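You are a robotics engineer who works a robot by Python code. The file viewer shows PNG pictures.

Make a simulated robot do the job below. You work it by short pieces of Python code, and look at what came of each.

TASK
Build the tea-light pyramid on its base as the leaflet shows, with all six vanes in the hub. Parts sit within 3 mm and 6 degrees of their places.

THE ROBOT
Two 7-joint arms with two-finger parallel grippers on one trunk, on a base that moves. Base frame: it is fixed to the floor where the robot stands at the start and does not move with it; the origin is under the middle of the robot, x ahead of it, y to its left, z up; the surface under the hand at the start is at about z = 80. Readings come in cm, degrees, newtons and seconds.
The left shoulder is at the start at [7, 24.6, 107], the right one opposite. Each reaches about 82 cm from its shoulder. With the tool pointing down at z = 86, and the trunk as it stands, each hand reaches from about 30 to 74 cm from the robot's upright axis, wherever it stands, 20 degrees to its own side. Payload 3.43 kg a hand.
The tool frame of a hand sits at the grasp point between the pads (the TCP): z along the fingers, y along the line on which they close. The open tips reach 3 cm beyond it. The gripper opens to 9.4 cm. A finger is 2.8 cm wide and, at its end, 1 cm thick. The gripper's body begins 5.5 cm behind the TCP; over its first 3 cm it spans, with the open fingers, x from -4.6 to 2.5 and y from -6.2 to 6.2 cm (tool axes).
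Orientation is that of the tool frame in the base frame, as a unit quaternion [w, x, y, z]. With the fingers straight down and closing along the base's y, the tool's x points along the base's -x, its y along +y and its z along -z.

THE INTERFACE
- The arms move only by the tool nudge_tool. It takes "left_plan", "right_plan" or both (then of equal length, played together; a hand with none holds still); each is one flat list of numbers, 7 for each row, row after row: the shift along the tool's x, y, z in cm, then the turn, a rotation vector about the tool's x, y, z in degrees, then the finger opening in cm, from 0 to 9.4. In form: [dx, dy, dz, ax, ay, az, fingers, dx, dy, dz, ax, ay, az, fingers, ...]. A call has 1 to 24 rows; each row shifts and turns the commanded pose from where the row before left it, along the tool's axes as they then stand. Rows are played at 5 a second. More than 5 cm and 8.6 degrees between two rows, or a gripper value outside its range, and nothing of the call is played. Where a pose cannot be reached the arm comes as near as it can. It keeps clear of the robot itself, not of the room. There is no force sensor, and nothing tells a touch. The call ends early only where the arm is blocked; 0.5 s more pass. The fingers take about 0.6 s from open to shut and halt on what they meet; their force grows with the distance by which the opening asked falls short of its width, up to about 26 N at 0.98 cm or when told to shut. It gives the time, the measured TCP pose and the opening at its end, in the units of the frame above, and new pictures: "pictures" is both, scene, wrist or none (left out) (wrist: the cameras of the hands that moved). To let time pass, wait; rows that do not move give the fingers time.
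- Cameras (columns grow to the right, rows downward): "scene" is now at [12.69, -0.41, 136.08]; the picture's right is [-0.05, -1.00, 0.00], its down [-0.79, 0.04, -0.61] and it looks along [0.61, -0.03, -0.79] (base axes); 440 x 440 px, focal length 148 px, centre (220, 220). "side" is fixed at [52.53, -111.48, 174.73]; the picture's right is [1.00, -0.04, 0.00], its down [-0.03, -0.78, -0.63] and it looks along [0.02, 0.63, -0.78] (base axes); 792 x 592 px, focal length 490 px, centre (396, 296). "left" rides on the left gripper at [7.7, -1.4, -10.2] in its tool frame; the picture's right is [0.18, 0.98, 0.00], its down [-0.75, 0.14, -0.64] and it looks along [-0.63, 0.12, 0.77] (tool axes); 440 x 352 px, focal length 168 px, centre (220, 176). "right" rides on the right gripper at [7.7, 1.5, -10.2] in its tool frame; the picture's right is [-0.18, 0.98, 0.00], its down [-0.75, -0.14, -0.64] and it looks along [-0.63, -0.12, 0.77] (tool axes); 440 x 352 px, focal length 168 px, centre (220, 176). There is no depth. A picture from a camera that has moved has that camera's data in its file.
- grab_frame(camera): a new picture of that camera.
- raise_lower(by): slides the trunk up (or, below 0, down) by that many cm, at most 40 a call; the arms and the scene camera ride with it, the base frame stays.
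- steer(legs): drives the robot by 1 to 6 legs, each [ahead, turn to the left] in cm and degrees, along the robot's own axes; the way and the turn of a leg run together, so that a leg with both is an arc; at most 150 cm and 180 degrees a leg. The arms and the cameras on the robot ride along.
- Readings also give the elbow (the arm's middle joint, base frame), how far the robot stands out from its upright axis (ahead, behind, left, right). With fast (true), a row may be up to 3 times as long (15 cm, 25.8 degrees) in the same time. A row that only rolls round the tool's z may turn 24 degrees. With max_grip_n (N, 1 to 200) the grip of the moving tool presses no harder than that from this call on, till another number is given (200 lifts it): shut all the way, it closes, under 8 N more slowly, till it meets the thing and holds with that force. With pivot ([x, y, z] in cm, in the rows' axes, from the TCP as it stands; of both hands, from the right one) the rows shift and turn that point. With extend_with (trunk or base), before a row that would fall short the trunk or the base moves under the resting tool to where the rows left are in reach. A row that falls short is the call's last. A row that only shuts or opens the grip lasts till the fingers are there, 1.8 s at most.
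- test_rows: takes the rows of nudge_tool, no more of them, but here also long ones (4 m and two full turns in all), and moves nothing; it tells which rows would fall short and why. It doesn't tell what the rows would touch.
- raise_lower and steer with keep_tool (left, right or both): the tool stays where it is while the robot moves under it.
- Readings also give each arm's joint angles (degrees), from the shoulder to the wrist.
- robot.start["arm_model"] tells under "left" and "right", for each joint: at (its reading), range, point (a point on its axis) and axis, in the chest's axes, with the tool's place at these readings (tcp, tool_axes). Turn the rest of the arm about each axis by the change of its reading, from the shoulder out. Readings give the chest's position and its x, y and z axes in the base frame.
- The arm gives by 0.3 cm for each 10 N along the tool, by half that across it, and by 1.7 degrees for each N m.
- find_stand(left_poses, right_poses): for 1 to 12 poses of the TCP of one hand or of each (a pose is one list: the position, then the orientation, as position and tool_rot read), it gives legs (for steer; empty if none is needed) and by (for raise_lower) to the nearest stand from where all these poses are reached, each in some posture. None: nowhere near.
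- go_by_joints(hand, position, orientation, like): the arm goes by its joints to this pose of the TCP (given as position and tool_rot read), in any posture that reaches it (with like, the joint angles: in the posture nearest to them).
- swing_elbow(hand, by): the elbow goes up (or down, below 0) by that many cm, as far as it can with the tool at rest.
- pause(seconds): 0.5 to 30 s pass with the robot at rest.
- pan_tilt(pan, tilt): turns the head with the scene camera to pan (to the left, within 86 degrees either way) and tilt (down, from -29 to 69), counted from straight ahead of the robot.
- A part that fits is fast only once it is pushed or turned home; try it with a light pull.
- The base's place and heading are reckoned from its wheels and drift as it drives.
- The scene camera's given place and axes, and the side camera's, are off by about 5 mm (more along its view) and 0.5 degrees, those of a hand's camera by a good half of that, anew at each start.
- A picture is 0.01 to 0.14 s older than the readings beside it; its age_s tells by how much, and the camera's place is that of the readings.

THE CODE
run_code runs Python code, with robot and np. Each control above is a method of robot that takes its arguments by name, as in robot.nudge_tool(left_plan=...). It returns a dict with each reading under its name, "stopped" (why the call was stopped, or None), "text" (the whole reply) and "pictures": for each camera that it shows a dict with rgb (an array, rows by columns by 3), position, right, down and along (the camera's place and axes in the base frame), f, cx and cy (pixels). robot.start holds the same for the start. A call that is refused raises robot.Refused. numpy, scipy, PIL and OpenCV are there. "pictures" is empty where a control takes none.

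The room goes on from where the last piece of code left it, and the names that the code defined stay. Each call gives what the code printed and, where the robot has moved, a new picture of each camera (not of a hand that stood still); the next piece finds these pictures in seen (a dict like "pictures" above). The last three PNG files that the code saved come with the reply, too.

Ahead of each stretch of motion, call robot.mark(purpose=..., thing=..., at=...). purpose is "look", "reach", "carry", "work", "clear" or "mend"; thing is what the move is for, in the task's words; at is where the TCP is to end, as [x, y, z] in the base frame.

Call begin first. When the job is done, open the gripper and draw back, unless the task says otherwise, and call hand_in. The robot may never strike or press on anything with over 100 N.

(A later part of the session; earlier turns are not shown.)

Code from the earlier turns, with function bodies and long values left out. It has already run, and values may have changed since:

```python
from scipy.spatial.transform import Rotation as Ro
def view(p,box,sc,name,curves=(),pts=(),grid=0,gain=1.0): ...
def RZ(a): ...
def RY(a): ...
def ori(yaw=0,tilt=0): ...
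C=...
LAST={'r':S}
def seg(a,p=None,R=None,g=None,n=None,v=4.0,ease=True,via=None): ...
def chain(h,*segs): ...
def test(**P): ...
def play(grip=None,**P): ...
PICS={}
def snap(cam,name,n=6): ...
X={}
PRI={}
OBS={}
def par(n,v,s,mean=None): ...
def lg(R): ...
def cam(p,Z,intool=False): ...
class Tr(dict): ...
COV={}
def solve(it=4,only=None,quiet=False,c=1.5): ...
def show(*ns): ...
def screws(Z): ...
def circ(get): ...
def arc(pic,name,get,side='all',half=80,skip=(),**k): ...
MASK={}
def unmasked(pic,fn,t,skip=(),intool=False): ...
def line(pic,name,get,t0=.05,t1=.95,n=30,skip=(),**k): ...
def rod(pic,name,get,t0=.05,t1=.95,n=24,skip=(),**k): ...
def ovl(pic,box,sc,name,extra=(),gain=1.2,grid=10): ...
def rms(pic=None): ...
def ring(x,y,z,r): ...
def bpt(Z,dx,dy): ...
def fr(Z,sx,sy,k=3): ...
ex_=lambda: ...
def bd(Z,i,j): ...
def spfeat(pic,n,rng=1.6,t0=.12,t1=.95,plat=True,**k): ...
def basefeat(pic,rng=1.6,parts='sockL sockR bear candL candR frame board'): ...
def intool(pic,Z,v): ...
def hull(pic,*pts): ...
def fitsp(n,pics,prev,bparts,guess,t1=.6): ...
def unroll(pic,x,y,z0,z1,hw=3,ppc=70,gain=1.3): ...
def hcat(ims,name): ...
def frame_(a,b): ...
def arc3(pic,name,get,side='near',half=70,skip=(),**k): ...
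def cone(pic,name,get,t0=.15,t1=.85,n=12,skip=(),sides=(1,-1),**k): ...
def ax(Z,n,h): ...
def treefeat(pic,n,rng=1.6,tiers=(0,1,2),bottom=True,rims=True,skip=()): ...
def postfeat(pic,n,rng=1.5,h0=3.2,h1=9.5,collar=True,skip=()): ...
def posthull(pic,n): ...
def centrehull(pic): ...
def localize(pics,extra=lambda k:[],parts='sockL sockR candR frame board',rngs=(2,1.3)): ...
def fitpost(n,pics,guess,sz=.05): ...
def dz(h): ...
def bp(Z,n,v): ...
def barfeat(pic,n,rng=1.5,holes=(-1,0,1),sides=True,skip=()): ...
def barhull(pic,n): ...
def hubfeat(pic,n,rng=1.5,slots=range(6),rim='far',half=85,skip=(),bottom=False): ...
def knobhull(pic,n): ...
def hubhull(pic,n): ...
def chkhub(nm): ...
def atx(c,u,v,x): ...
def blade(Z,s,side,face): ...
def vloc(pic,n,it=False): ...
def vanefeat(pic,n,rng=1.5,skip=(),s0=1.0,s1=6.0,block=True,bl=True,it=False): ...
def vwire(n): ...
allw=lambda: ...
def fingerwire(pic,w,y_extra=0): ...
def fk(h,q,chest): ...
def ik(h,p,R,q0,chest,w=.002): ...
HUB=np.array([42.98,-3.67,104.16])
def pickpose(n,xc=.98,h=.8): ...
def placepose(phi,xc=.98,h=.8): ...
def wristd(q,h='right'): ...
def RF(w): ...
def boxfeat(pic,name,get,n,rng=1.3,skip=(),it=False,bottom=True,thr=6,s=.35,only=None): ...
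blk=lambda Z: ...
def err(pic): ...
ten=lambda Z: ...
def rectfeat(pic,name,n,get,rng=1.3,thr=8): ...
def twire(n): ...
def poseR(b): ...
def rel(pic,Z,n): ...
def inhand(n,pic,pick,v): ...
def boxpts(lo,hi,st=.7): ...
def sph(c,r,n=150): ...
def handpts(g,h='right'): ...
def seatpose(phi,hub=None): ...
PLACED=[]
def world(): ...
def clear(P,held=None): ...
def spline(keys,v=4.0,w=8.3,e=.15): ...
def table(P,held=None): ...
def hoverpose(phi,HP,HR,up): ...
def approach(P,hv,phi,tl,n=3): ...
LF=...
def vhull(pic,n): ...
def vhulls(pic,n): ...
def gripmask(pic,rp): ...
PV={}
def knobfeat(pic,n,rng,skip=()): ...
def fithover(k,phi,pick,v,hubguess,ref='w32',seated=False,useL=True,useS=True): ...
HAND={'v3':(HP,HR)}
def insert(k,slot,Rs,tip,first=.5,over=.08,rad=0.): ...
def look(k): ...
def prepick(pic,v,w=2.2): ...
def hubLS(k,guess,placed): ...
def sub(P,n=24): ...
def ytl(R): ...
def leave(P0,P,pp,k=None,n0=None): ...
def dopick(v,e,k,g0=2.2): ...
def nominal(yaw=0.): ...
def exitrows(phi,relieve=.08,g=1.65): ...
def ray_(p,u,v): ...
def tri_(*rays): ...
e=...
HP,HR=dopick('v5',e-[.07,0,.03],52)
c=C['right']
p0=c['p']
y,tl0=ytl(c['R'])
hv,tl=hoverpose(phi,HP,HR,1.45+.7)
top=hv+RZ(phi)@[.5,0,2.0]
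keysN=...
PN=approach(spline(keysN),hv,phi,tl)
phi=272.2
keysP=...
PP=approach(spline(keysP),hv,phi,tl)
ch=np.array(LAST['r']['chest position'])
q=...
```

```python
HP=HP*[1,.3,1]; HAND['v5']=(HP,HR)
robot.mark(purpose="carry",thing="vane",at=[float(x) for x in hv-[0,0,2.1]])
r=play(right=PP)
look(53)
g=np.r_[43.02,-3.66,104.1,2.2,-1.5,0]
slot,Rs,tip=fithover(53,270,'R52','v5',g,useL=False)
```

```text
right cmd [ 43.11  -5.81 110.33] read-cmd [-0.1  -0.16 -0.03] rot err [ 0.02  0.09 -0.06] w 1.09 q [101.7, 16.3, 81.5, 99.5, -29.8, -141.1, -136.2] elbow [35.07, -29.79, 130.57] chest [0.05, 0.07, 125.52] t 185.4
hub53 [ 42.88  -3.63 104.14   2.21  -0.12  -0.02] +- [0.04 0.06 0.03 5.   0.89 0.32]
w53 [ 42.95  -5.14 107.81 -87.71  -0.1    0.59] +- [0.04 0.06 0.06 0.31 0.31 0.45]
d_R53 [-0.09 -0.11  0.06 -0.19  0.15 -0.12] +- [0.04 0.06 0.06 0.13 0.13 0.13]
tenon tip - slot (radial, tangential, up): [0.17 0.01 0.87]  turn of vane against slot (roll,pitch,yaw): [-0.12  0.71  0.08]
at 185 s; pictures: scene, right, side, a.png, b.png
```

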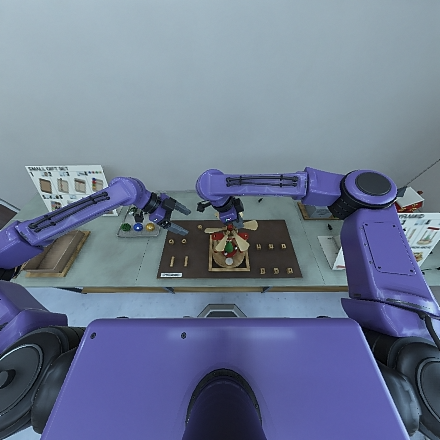

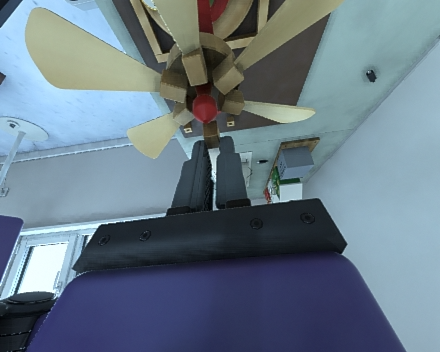

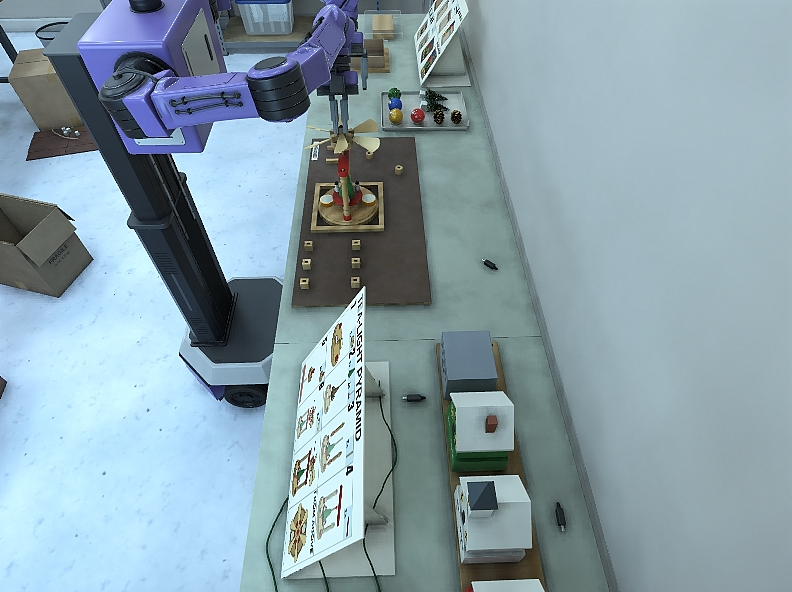

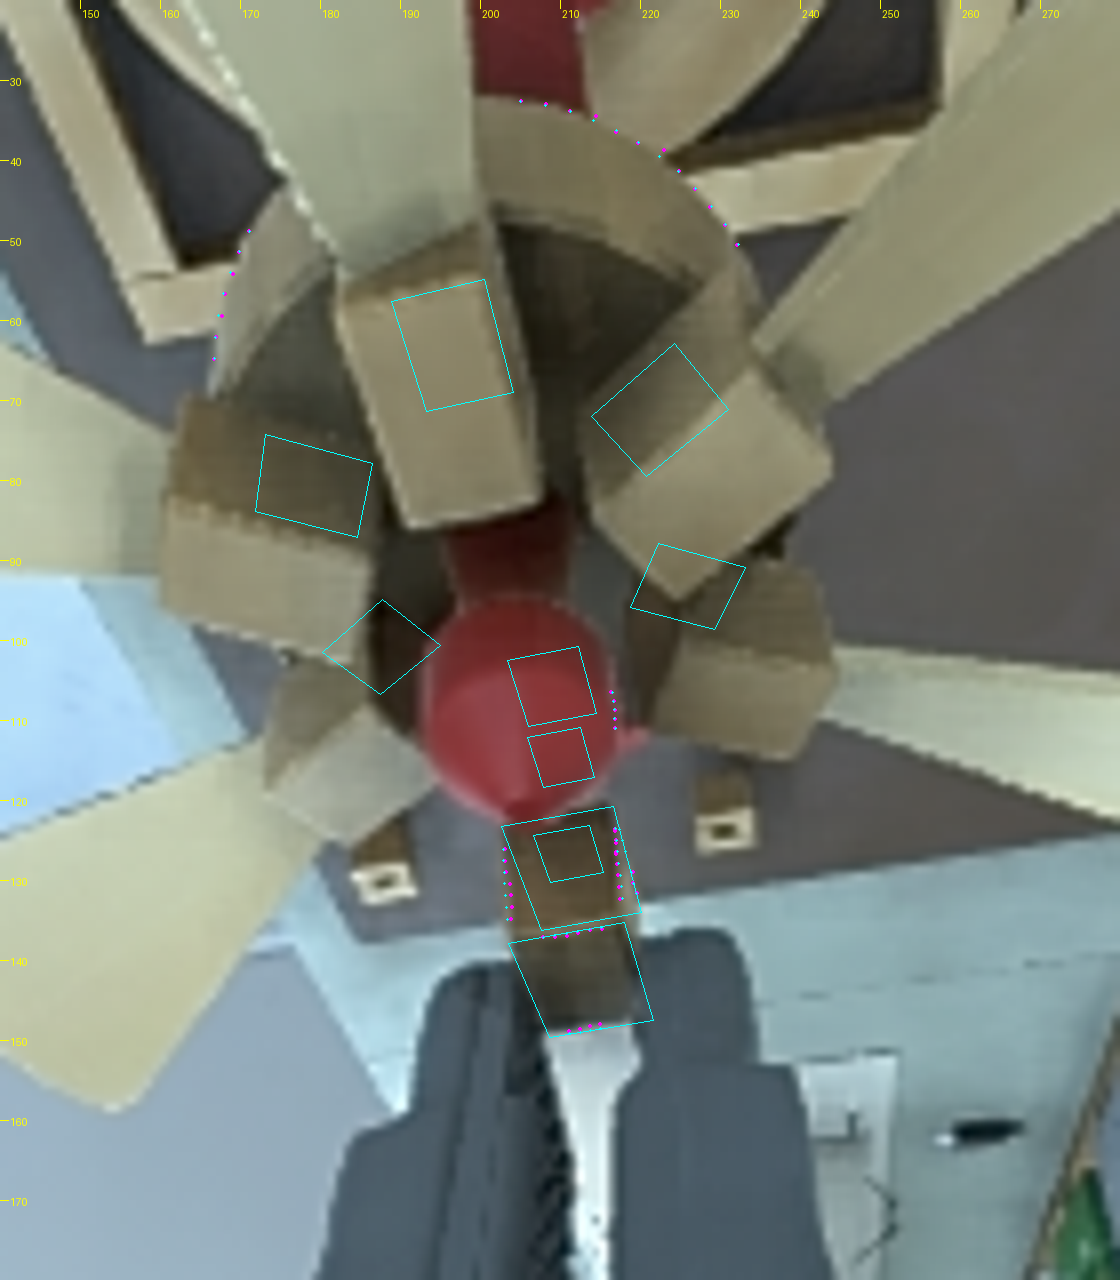

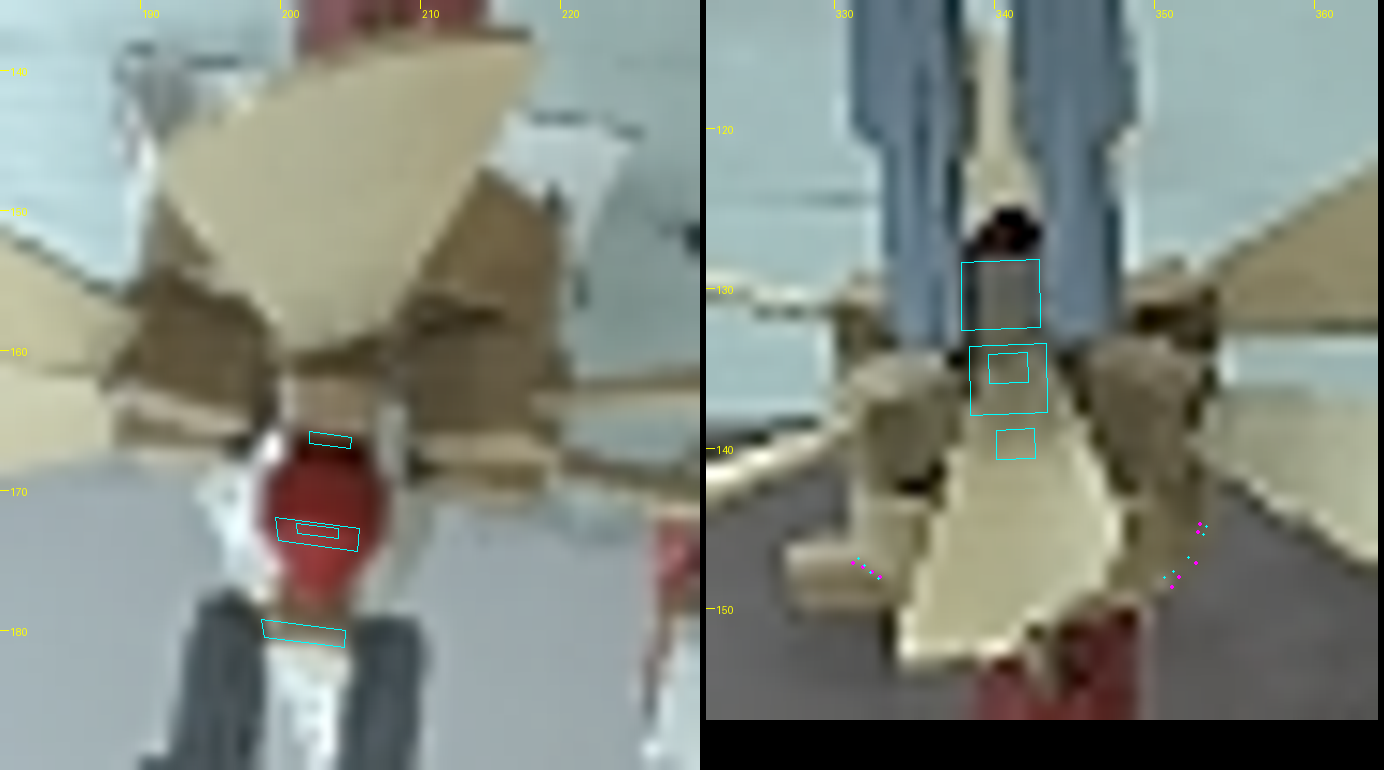

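```python
def fitrotor(pics,hn,placed,held=None,tag='',dz0=.13,rngs=(2.5,2,1.5,1.3),free=(),sz=.08):
    names=[]
    for phi in placed:
        m='q%s_%d'%(tag,phi); p,R=seatpose(phi,hn); R=R@RY(1.5)
        par(m,[*(p+[0,0,dz0]),*Ro.from_matrix(R).as_euler('ZXY',degrees=True)],[1,1,1,10,10,10]); names.append(m)
        def tie(Z,m=m,phi=phi):
            b=Z[hn]; Rh=poseR(b)@RZ(phi); Rv=poseR(Z[m]); q=Rh.T@(Z[m][:3]+Rv@[.6,0,-Z['vd'][2]-.6]-b[:3])-[Z['hubd'][1],0,dz0-.6]
            return np.r_[q/[.06,.05,sz],(lg(Rh.T@Rv)-[0,1.5,0])/[2,2,2]]
        OBS[(m,'tie')]=tie
    for rng in rngs:
        for pic in pics:
            cp=cam(PICS[pic],X)['position']; dist=lambda m:np.linalg.norm(bp(X,m,[.9,0,0])-cp)
            al=names+([held] if held else []); kn=[knobhull(pic,hn)]
            occ=sum([vhulls(pic,m) for m in al],[])
            hubfeat(pic,hn,min(rng,1.5),slots=(),skip=kn+occ,bottom=True,half=100)
            for m in names:
                sk=sum([vhulls(pic,o) for o in al if o!=m and dist(o)<dist(m)+.2],[])+kn
                boxfeat(pic,m+'k',blk,m,rng=min(rng,1.6),skip=sk+[vhulls(pic,m)[1]],bottom=False)
                vanefeat(pic,m,rng*1.3,skip=sum([vhulls(pic,o) for o in al if o!=m],[])+kn,block=False)
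        solve(2,only=[hn]+names+list(free))
    show(hn)
    for m,phi in zip(names,placed):
        b=X[hn]; Rh=poseR(b)@RZ(phi); print(phi,'in hub',Rh.T@(X[m][:3]-b[:3]),'+-',COV[m][:3],'turn',lg(Rh.T@poseR(X[m])),'z',X[m][2].round(2))
    return names
nm=fitrotor(['R53'],'hub53',PLACED,held='w53',tag='53',free=['d_R53','w53'])
hn,wn='hub53','w53'; b=X[hn]; Rs=poseR(b)@RZ(270); slot=b[:3]+Rs@[X['hubd'][1],0,0]; tip=bp(X,wn,[.6,0,-X['vd'][2]-X['vt'][3]])
print(Rs.T@(tip-slot),lg(Rs.T@poseR(X[wn])))
ovl('R53',(10,0,350,175),4.2,'a.png',sum([vwire(m) for m in nm],[]))
ovl('R53',(140,20,280,160),8,'b.png',sum([vwire(m) for m in nm],[]))
```

```text
hub53 [ 42.88  -3.62 104.14   2.15  -1.04   0.12] +- [0.04 0.06 0.03 0.67 0.63 0.29]
30 in hub [1.45 0.   1.6 ] +- [0.04 0.07 0.06] turn [-0.07  2.97  0.25] z 105.73
210 in hub [1.47 0.03 1.65] +- [0.04 0.08 0.06] turn [-0.62  3.87  1.06] z 105.8
330 in hub [1.46 0.04 1.63] +- [0.04 0.07 0.05] turn [-0.61  3.83 -1.25] z 105.78
150 in hub [ 1.43 -0.07  1.63] +- [0.04 0.07 0.06] turn [ 1.83  2.4  -0.39] z 105.76
90 in hub [1.43 0.04 1.52] +- [0.04 0.07 0.07] turn [-1.69  3.3   0.05] z 105.63
[0.19 0.01 0.85] [0.03 1.65 0.15]
at 185 s; pictures: a.png, b.png
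```

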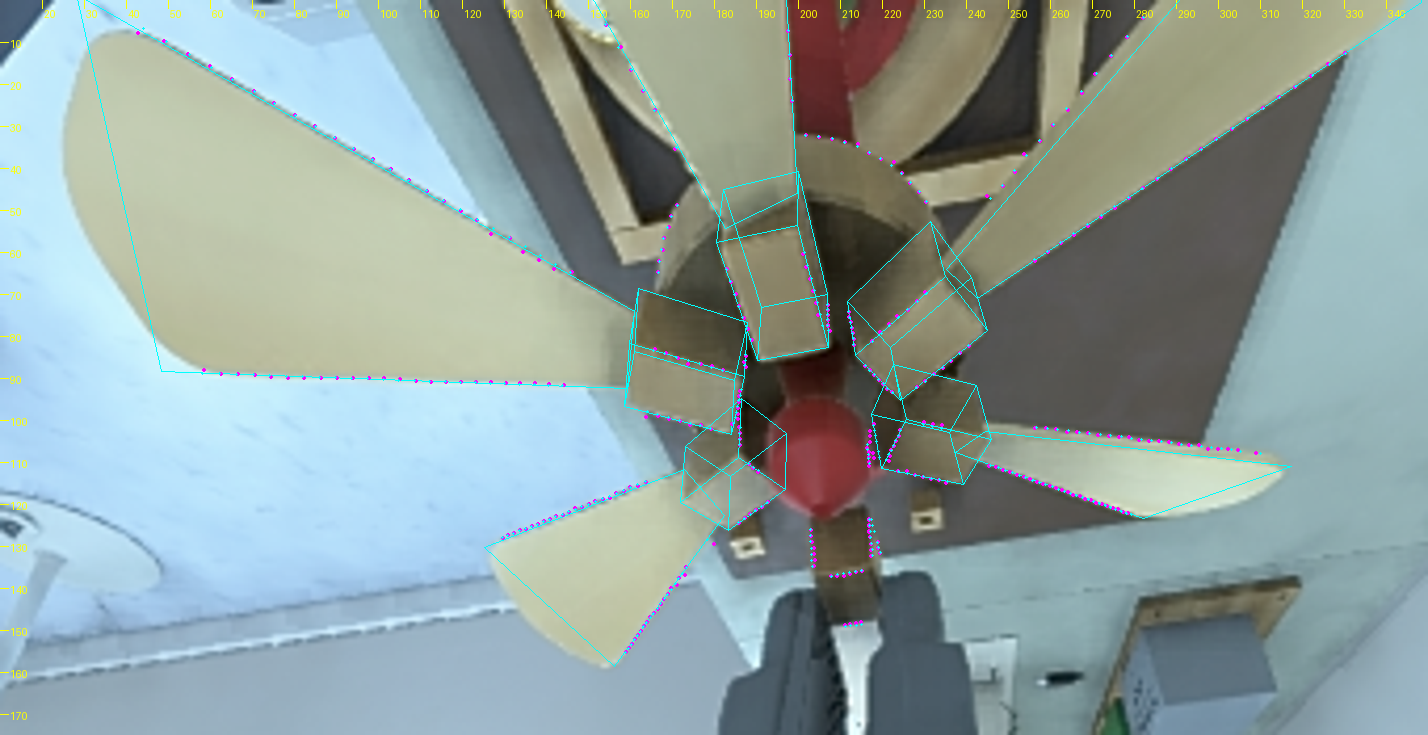

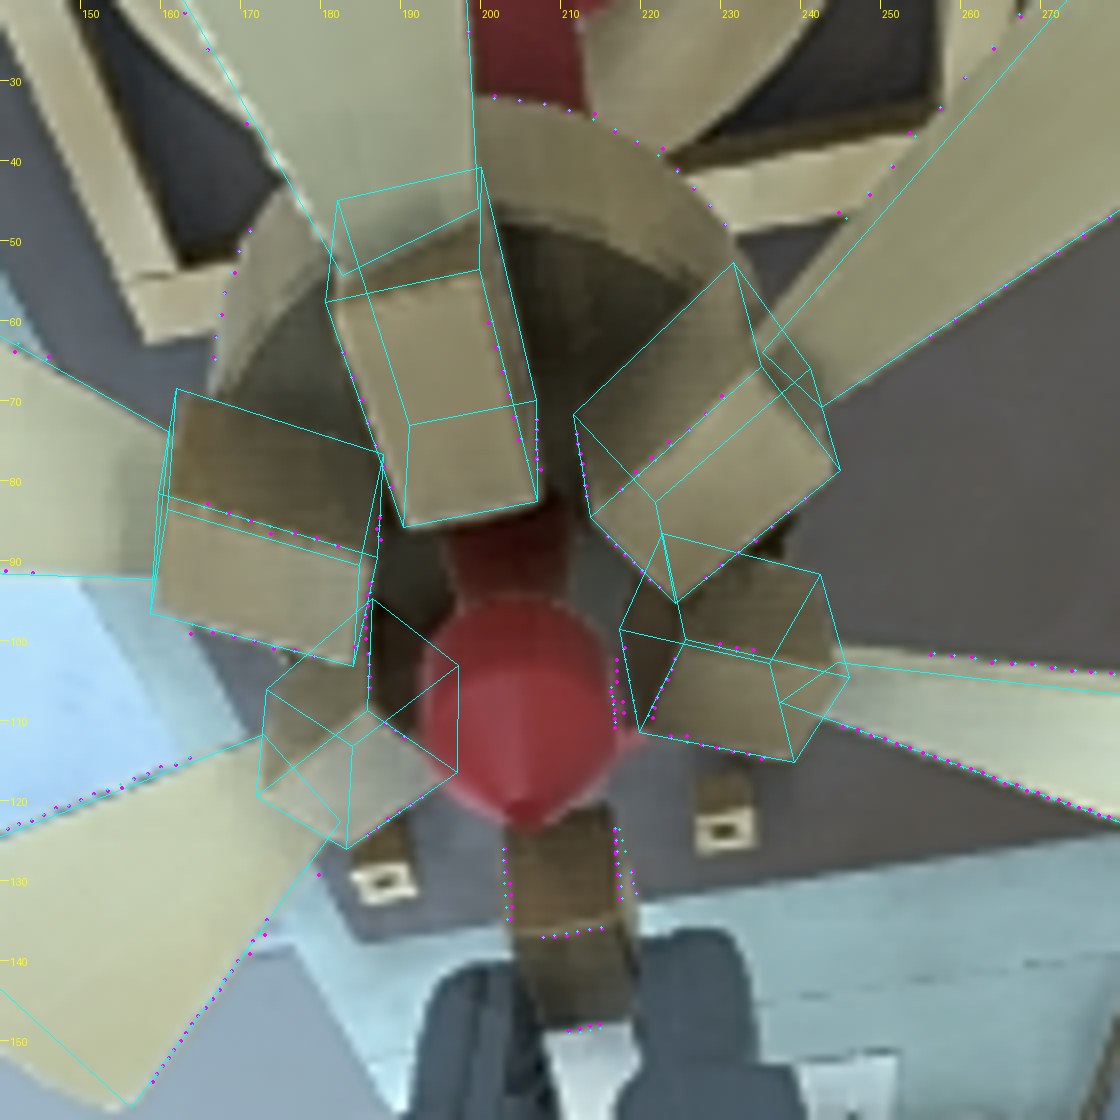

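```python
full=insert(53,slot,Rs,tip,first=.5,over=.06,rad=.04)
look(54)
g=X['hub53'].copy(); g[4:]=[1,0]
slot,Rs,tip=fithover(54,270,'R52','v5',g,seated=True,useL=False)
nm=fitrotor(['R54'],'hub54',PLACED,held='w54',tag='54',free=['d_R54','w54'])
hn,wn='hub54','w54'; b=X[hn]; Rs=poseR(b)@RZ(270); slot=b[:3]+Rs@[X['hubd'][1],0,0]; tip=bp(X,wn,[.6,0,-X['vd'][2]-X['vt'][3]])
print(Rs.T@(tip-slot),lg(Rs.T@poseR(X[wn])))
ovl('R54',(140,30,280,170),8,'a.png',sum([vwire(m) for m in nm],[]))
```

```text
right cmd [ 43.08  -5.59 108.99] read-cmd [-0.05 -0.07  0.07] rot err [-0.07  0.2   0.13] w 1.09 q [100.4, 15.1, 80.5, 98.8, -31.4, -140.6, -136.1] elbow [35.17, -29.37, 130.13] chest [0.03, 0.06, 125.51] t 187.0
after entry [-0.09 -0.08  0.11]
right cmd [ 43.08  -5.61 108.09] read-cmd [-0.06 -0.08  0.11] rot err [-0.17  0.13  0.23] w 1.09 q [99.2, 15.0, 80.4, 98.8, -32.9, -140.1, -136.2] elbow [35.51, -29.25, 129.66] chest [0.02, 0.07, 125.52] t 188.1
seated [-0.07 -0.05  0.17]
hub54 [ 42.94  -3.6  104.14   2.48   0.89   0.06] +- [0.04 0.05 0.03 4.98 0.83 0.34]
w54 [ 42.99  -4.98 105.69 -87.61  -0.12  -1.1 ] +- [0.04 0.06 0.07 0.33 0.33 0.51]
d_R54 [-0.04 -0.11  0.2  -0.35  0.19  0.09] +- [0.04 0.05 0.06 0.13 0.13 0.13]
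tenon tip - slot (radial, tangential, up): [ 0.14 -0.02 -1.19]  turn of vane against slot (roll,pitch,yaw): [-0.06 -1.99 -0.09]
hub54 [ 42.94  -3.6  104.13   2.17   0.47   0.17] +- [0.04 0.05 0.03 0.7  0.62 0.31]
30 in hub [ 1.43 -0.01  1.64] +- [0.04 0.07 0.05] turn [-0.28  3.28 -0.32] z 105.77
210 in hub [1.48 0.02 1.7 ] +- [0.04 0.08 0.05] turn [-0.29  3.25  0.96] z 105.83
330 in hub [ 1.33 -0.03  1.59] +- [0.04 0.07 0.05] turn [0.31 0.84 1.06] z 105.72
150 in hub [1.43 0.05 1.6 ] +- [0.04 0.07 0.05] turn [-0.32  1.62 -1.57] z 105.75
90 in hub [1.39 0.04 1.54] +- [0.04 0.07 0.06] turn [-1.99  2.35  0.26] z 105.69
[ 0.12 -0.   -1.19] [ 0.06 -1.56  0.21]
at 188 s; pictures: scene, right, side, b.png, a.png
```

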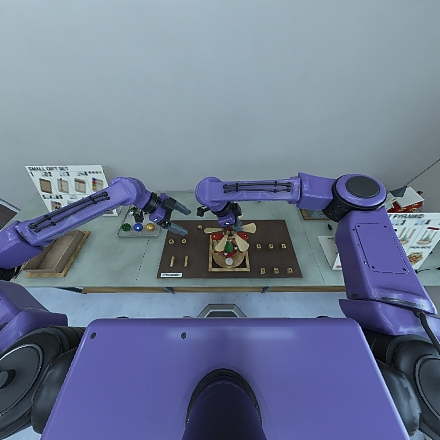

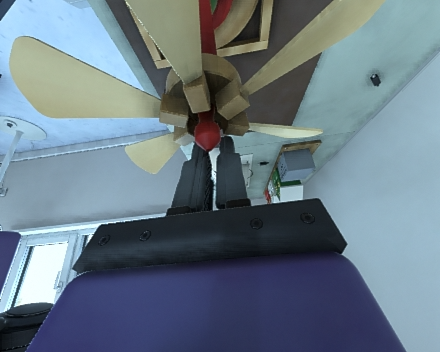

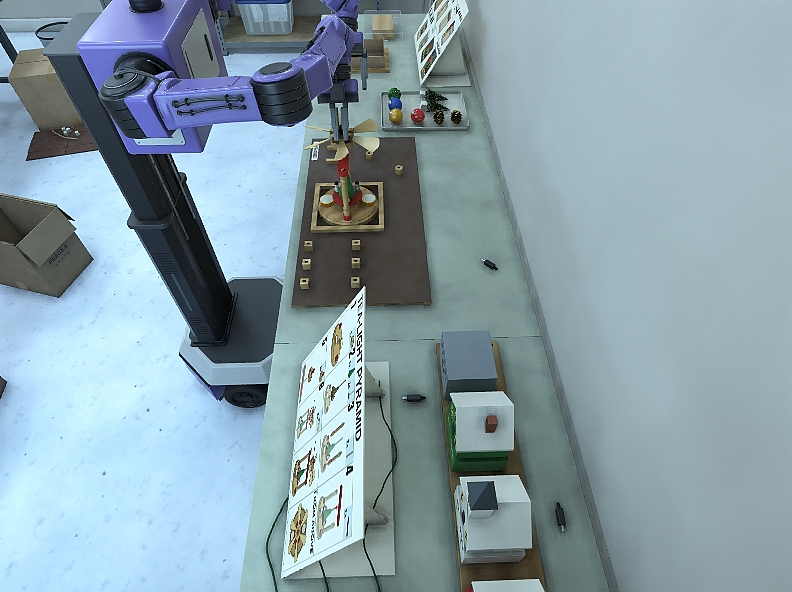

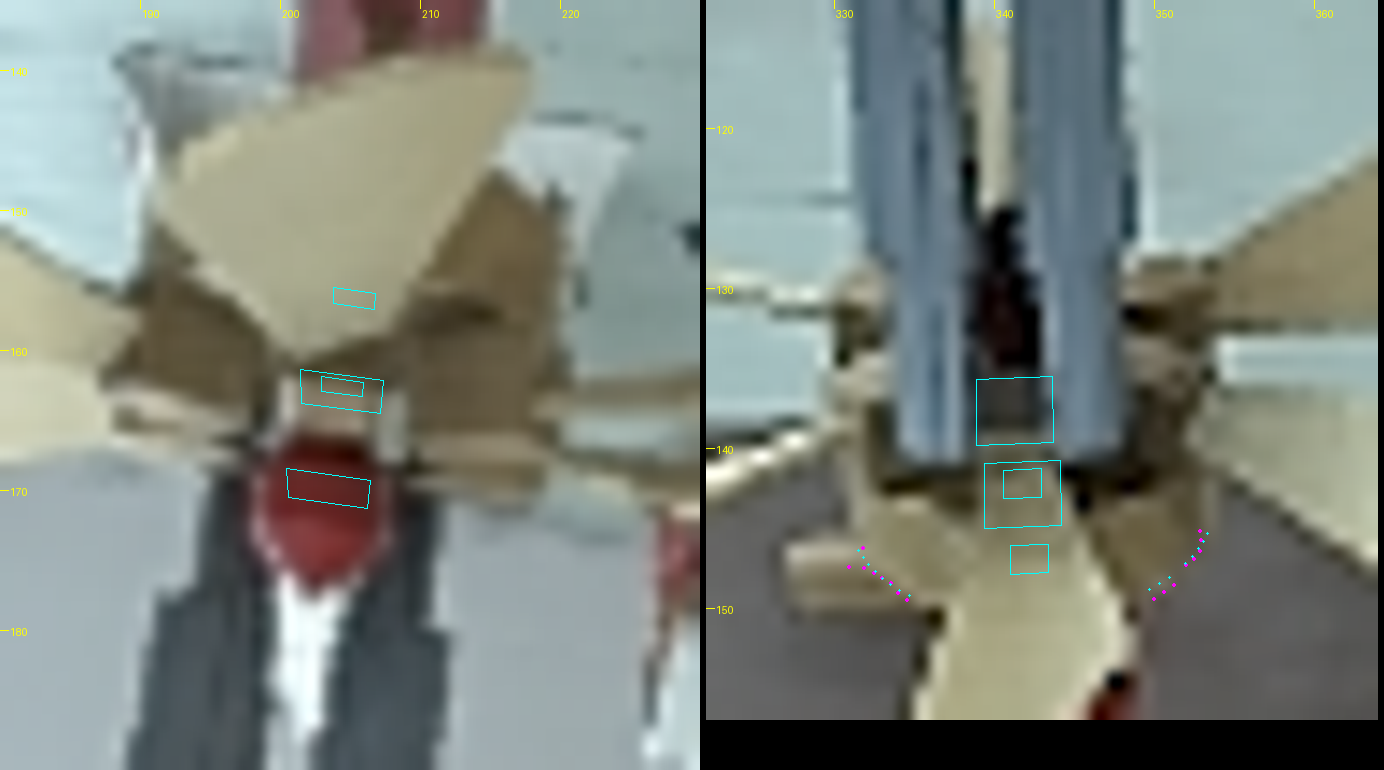

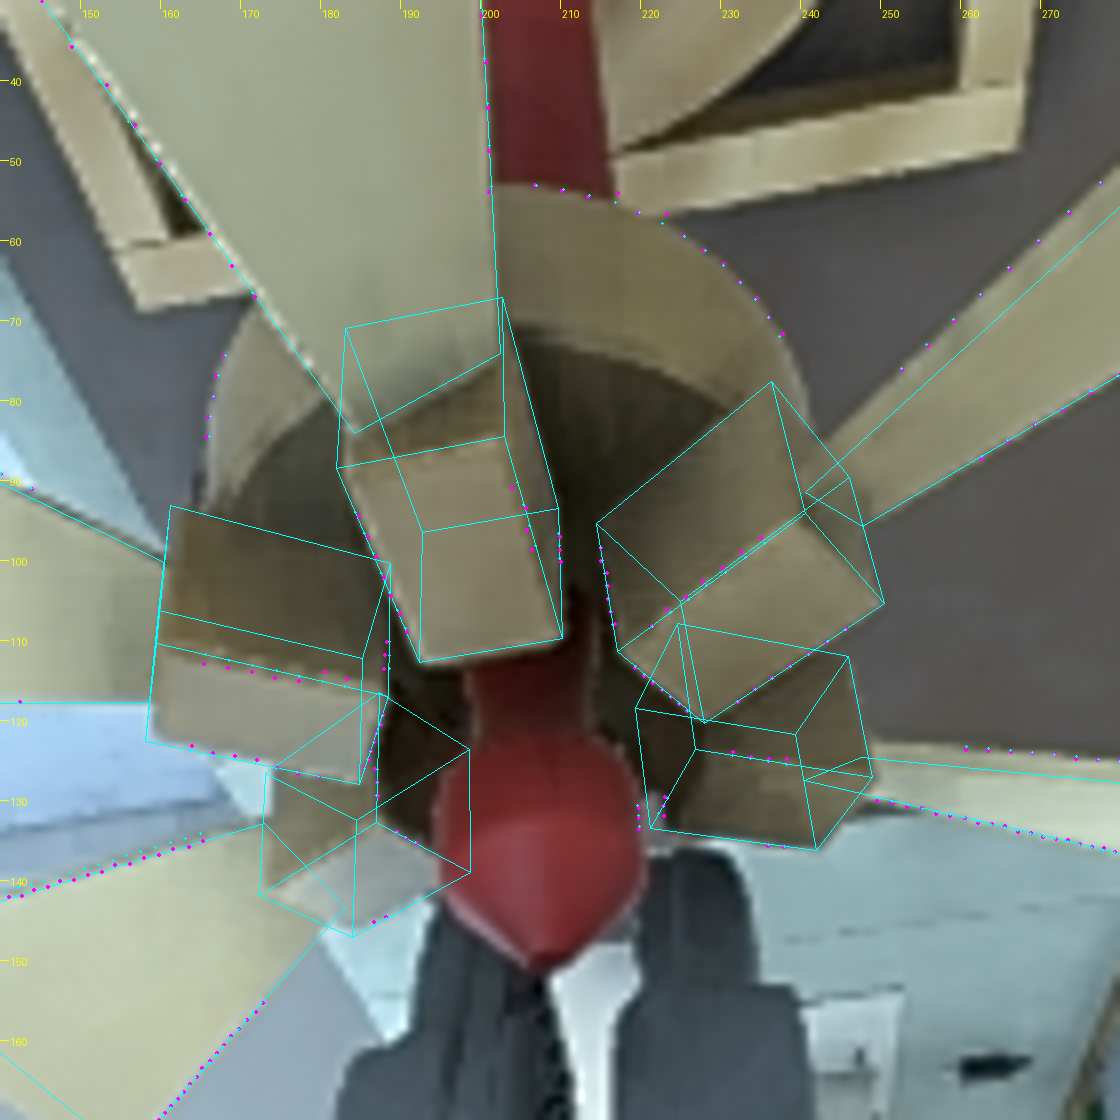

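```python
PLACED.append(270); nominal(2.2)
c=C['right']; y,tl=ytl(c['R']); y%=360; print(y,tl)
P0=exitrows(272,relieve=.12,g=1.55); p1=P0[-1]['p']
P=P0+seg(P0[-1],p=p1+RZ(272)@[.8,0,3.8],R=ori(y,tl-8),n=3,ease=False)
table(P); test(right=P)
robot.mark(purpose="clear",thing="vane",at=[float(x) for x in P[-1]['p']])
r=play(right=P)
look(55)
view(PICS['R55'],(60,0,360,200),4.5,'a.png',grid=20)
hcat([view(PICS['L55'],(150,115,270,205),6,None,grid=10),view(PICS['S55'],(295,100,395,175),7.2,None,grid=10)],'b.png')
```

```text
272.0694406323164 27.746602422146182
[[ 43.1  -5.6 108.2   0.   45.3   0.1  99. ]
 [ 43.1  -5.6 108.2   0.   45.3   0.1  99. ]
 [ 43.1  -5.8 108.9   0.   45.2   0.1  99. ]
 [ 43.1  -5.9 109.9   0.   45.2   0.5  99. ]
 [ 43.1  -6.2 111.2   0.   44.6   1.6  99. ]
 [ 43.1  -6.4 112.4   0.   44.2   2.4  99. ]
 [ 43.1  -6.7 113.7   0.   43.8   3.3  99. ]]
every row is in reach
right cmd [ 43.12  -6.7  113.71] read-cmd [-0.05 -0.21  0.07] rot err [0.37 0.1  0.38] w 1.53 q [103.2, 22.4, 86.6, 103.0, -29.2, -138.3, -140.3] elbow [34.11, -32.88, 131.56] chest [0.02, 0.06, 125.51] t 190.0
at 190 s; pictures: scene, right, side, a.png, b.png
```

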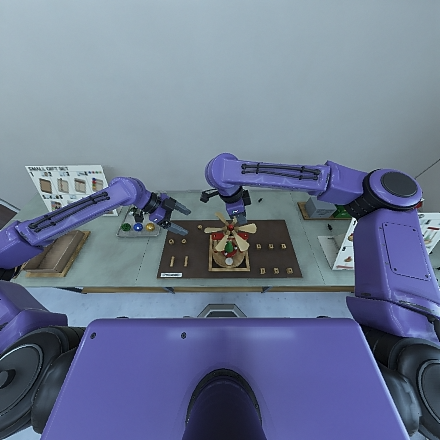

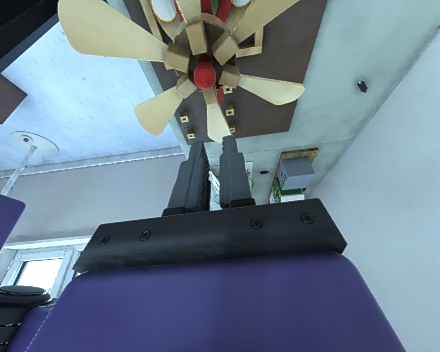

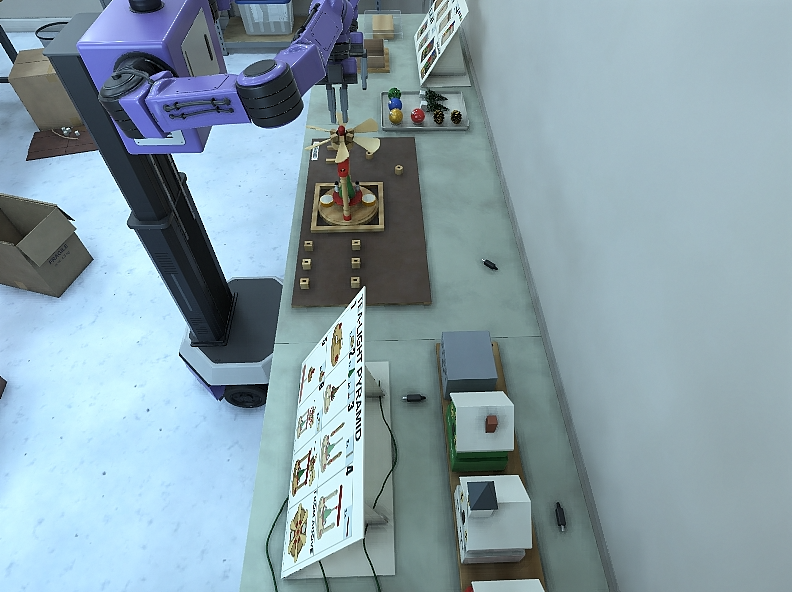

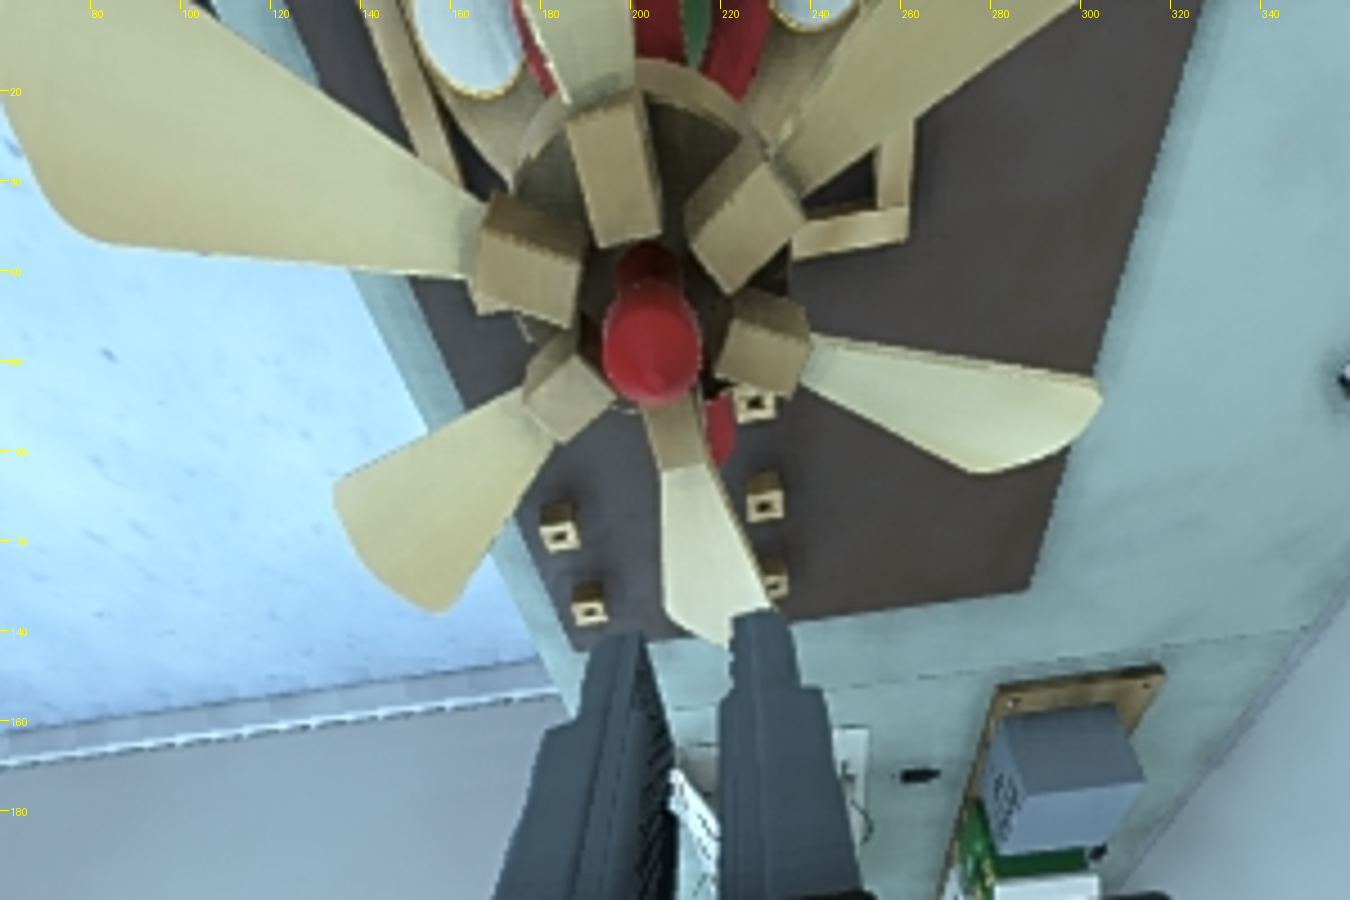

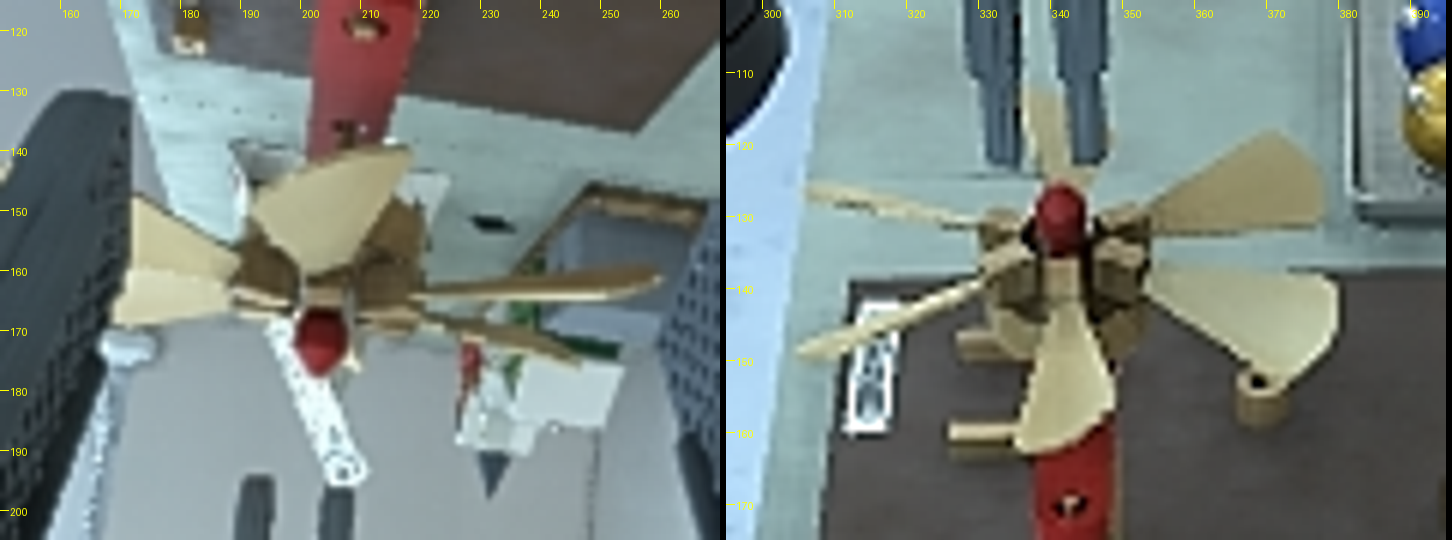

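```python
hn='hub55'; par(hn,X['hub54'].copy(),[.15,.15,.05,5,2,2],mean=[*HUB,2.2,0,0])
MASK['R55']=RF(1.55); MASK['S55']=[]; MASK['L55']=LF
PRI['d_R55'][1][:]=[.15,.15,.15,.3,.3,.3]; solve(2,only=['d_R55'])
st=lambda pic:[barhull(pic,'barF'),hubhull(pic,hn),posthull(pic,'P1'),posthull(pic,'P2')]+sum([vhulls(pic,m) for m in PV.values()],[])
localize(['R55'],st,parts='candL candR frame board')
MASK['S55']=gripmask('S55','R55')
nm=fitrotor(['R55','S55'],hn,PLACED,tag='55',free=['d_R55'],rngs=(1.6,1.4,1.3,1.2),sz=.25)
e=sum([vwire(m) for m in nm],[])
ovl('R55',(50,0,320,150),5,'a.png',e)
ovl('S55',(295,100,395,235),8,'b.png',e)
print(rms('R55') if False else '')
```

```text
hub55 [ 43.05  -3.63 104.07   2.5    0.59  -0.9 ] +- [0.02 0.03 0.03 0.52 0.7  0.64]
30 in hub [ 1.48 -0.07  1.6 ] +- [0.02 0.03 0.03] turn [ 0.41  4.07 -0.49] z 105.7
210 in hub [1.4  0.02 1.71] +- [0.02 0.03 0.03] turn [ 0.75  1.43 -0.71] z 105.75
330 in hub [1.45 0.02 1.63] +- [0.02 0.03 0.03] turn [-0.89  3.17 -0.4 ] z 105.71
150 in hub [ 1.39 -0.03  1.63] +- [0.02 0.03 0.04] turn [ 1.22  2.31 -0.27] z 105.69
90 in hub [ 1.33 -0.    1.42] +- [0.02 0.06 0.12] turn [ 1.36  0.46 -0.95] z 105.5
270 in hub [ 1.42 -0.02  1.63] +- [0.03 0.06 0.11] turn [ 2.51  0.99 -0.73] z 105.69
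at 190 s; pictures: a.png, b.png
```

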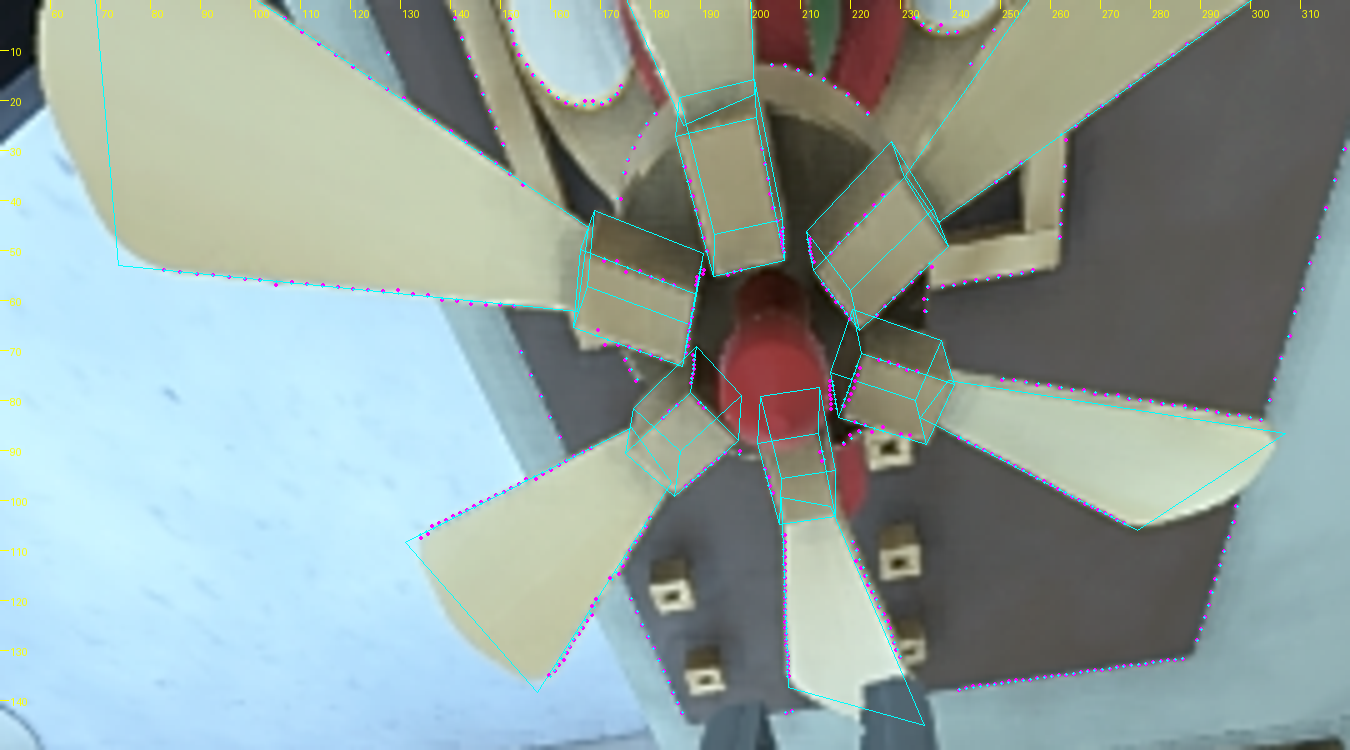

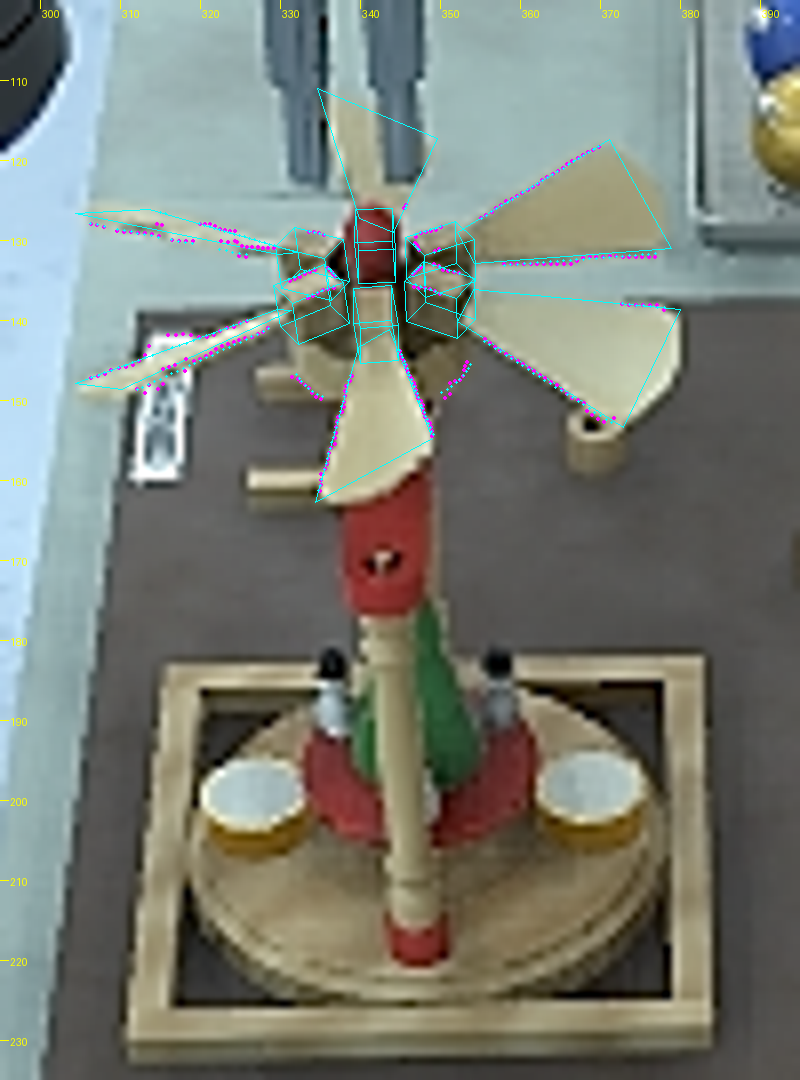

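```python
PR=chain('right',dict(p=[43,-17,121],g=8.0,via=[[43.1,-8,119]],n=5))
PL=chain('left',dict(p=C['left']['p']+[0,9,5],n=5))
print(clear(PR).round(1).T[0]); test(right=PR,left=PL)
robot.mark(purpose="clear",thing="tea-light pyramid",at=[43,-17,121])
r=play(right=PR,left=PL)
snap('side','S56',8); snap('scene','C56',8); snap('left','L56',8)
hcat([view(PICS['S56'],(290,95,410,240),6,None),view(PICS['C56'],(195,200,265,284),10.35,None)],'a.png')
hcat([view(PICS['S55'],(295,100,395,235),6,None),view(PICS['S56'],(295,100,395,235),6,None)],'b.png')
view(PICS['L56'],(130,0,300,190),5.5,'c.png')
```

```text
[ 4.6  7.2  9.8 10.9 11.8]
every row is in reach
right cmd [ 43. -17. 121.] read-cmd [ 0.02 -0.09  0.02] rot err [0.05 0.04 0.06] w 8.06 q [115.4, 40.2, 84.8, 110.6, -17.0, -146.3, -145.0] elbow [28.77, -40.87, 135.42] chest [0.01, 0.05, 125.47] t 191.5
left cmd [ 44.  24. 115.] read-cmd [ 0.   -0.07  0.04] rot err [-0.1  -0.1  -0.05] w 8.17 q [93.5, 79.9, 93.0, 114.5, -27.8, -87.0, -33.5] elbow [15.13, 52.65, 126.35] chest [0.01, 0.05, 125.47] t 191.5
at 191 s; pictures: scene, right, left, side, a.png, b.png, c.png
```

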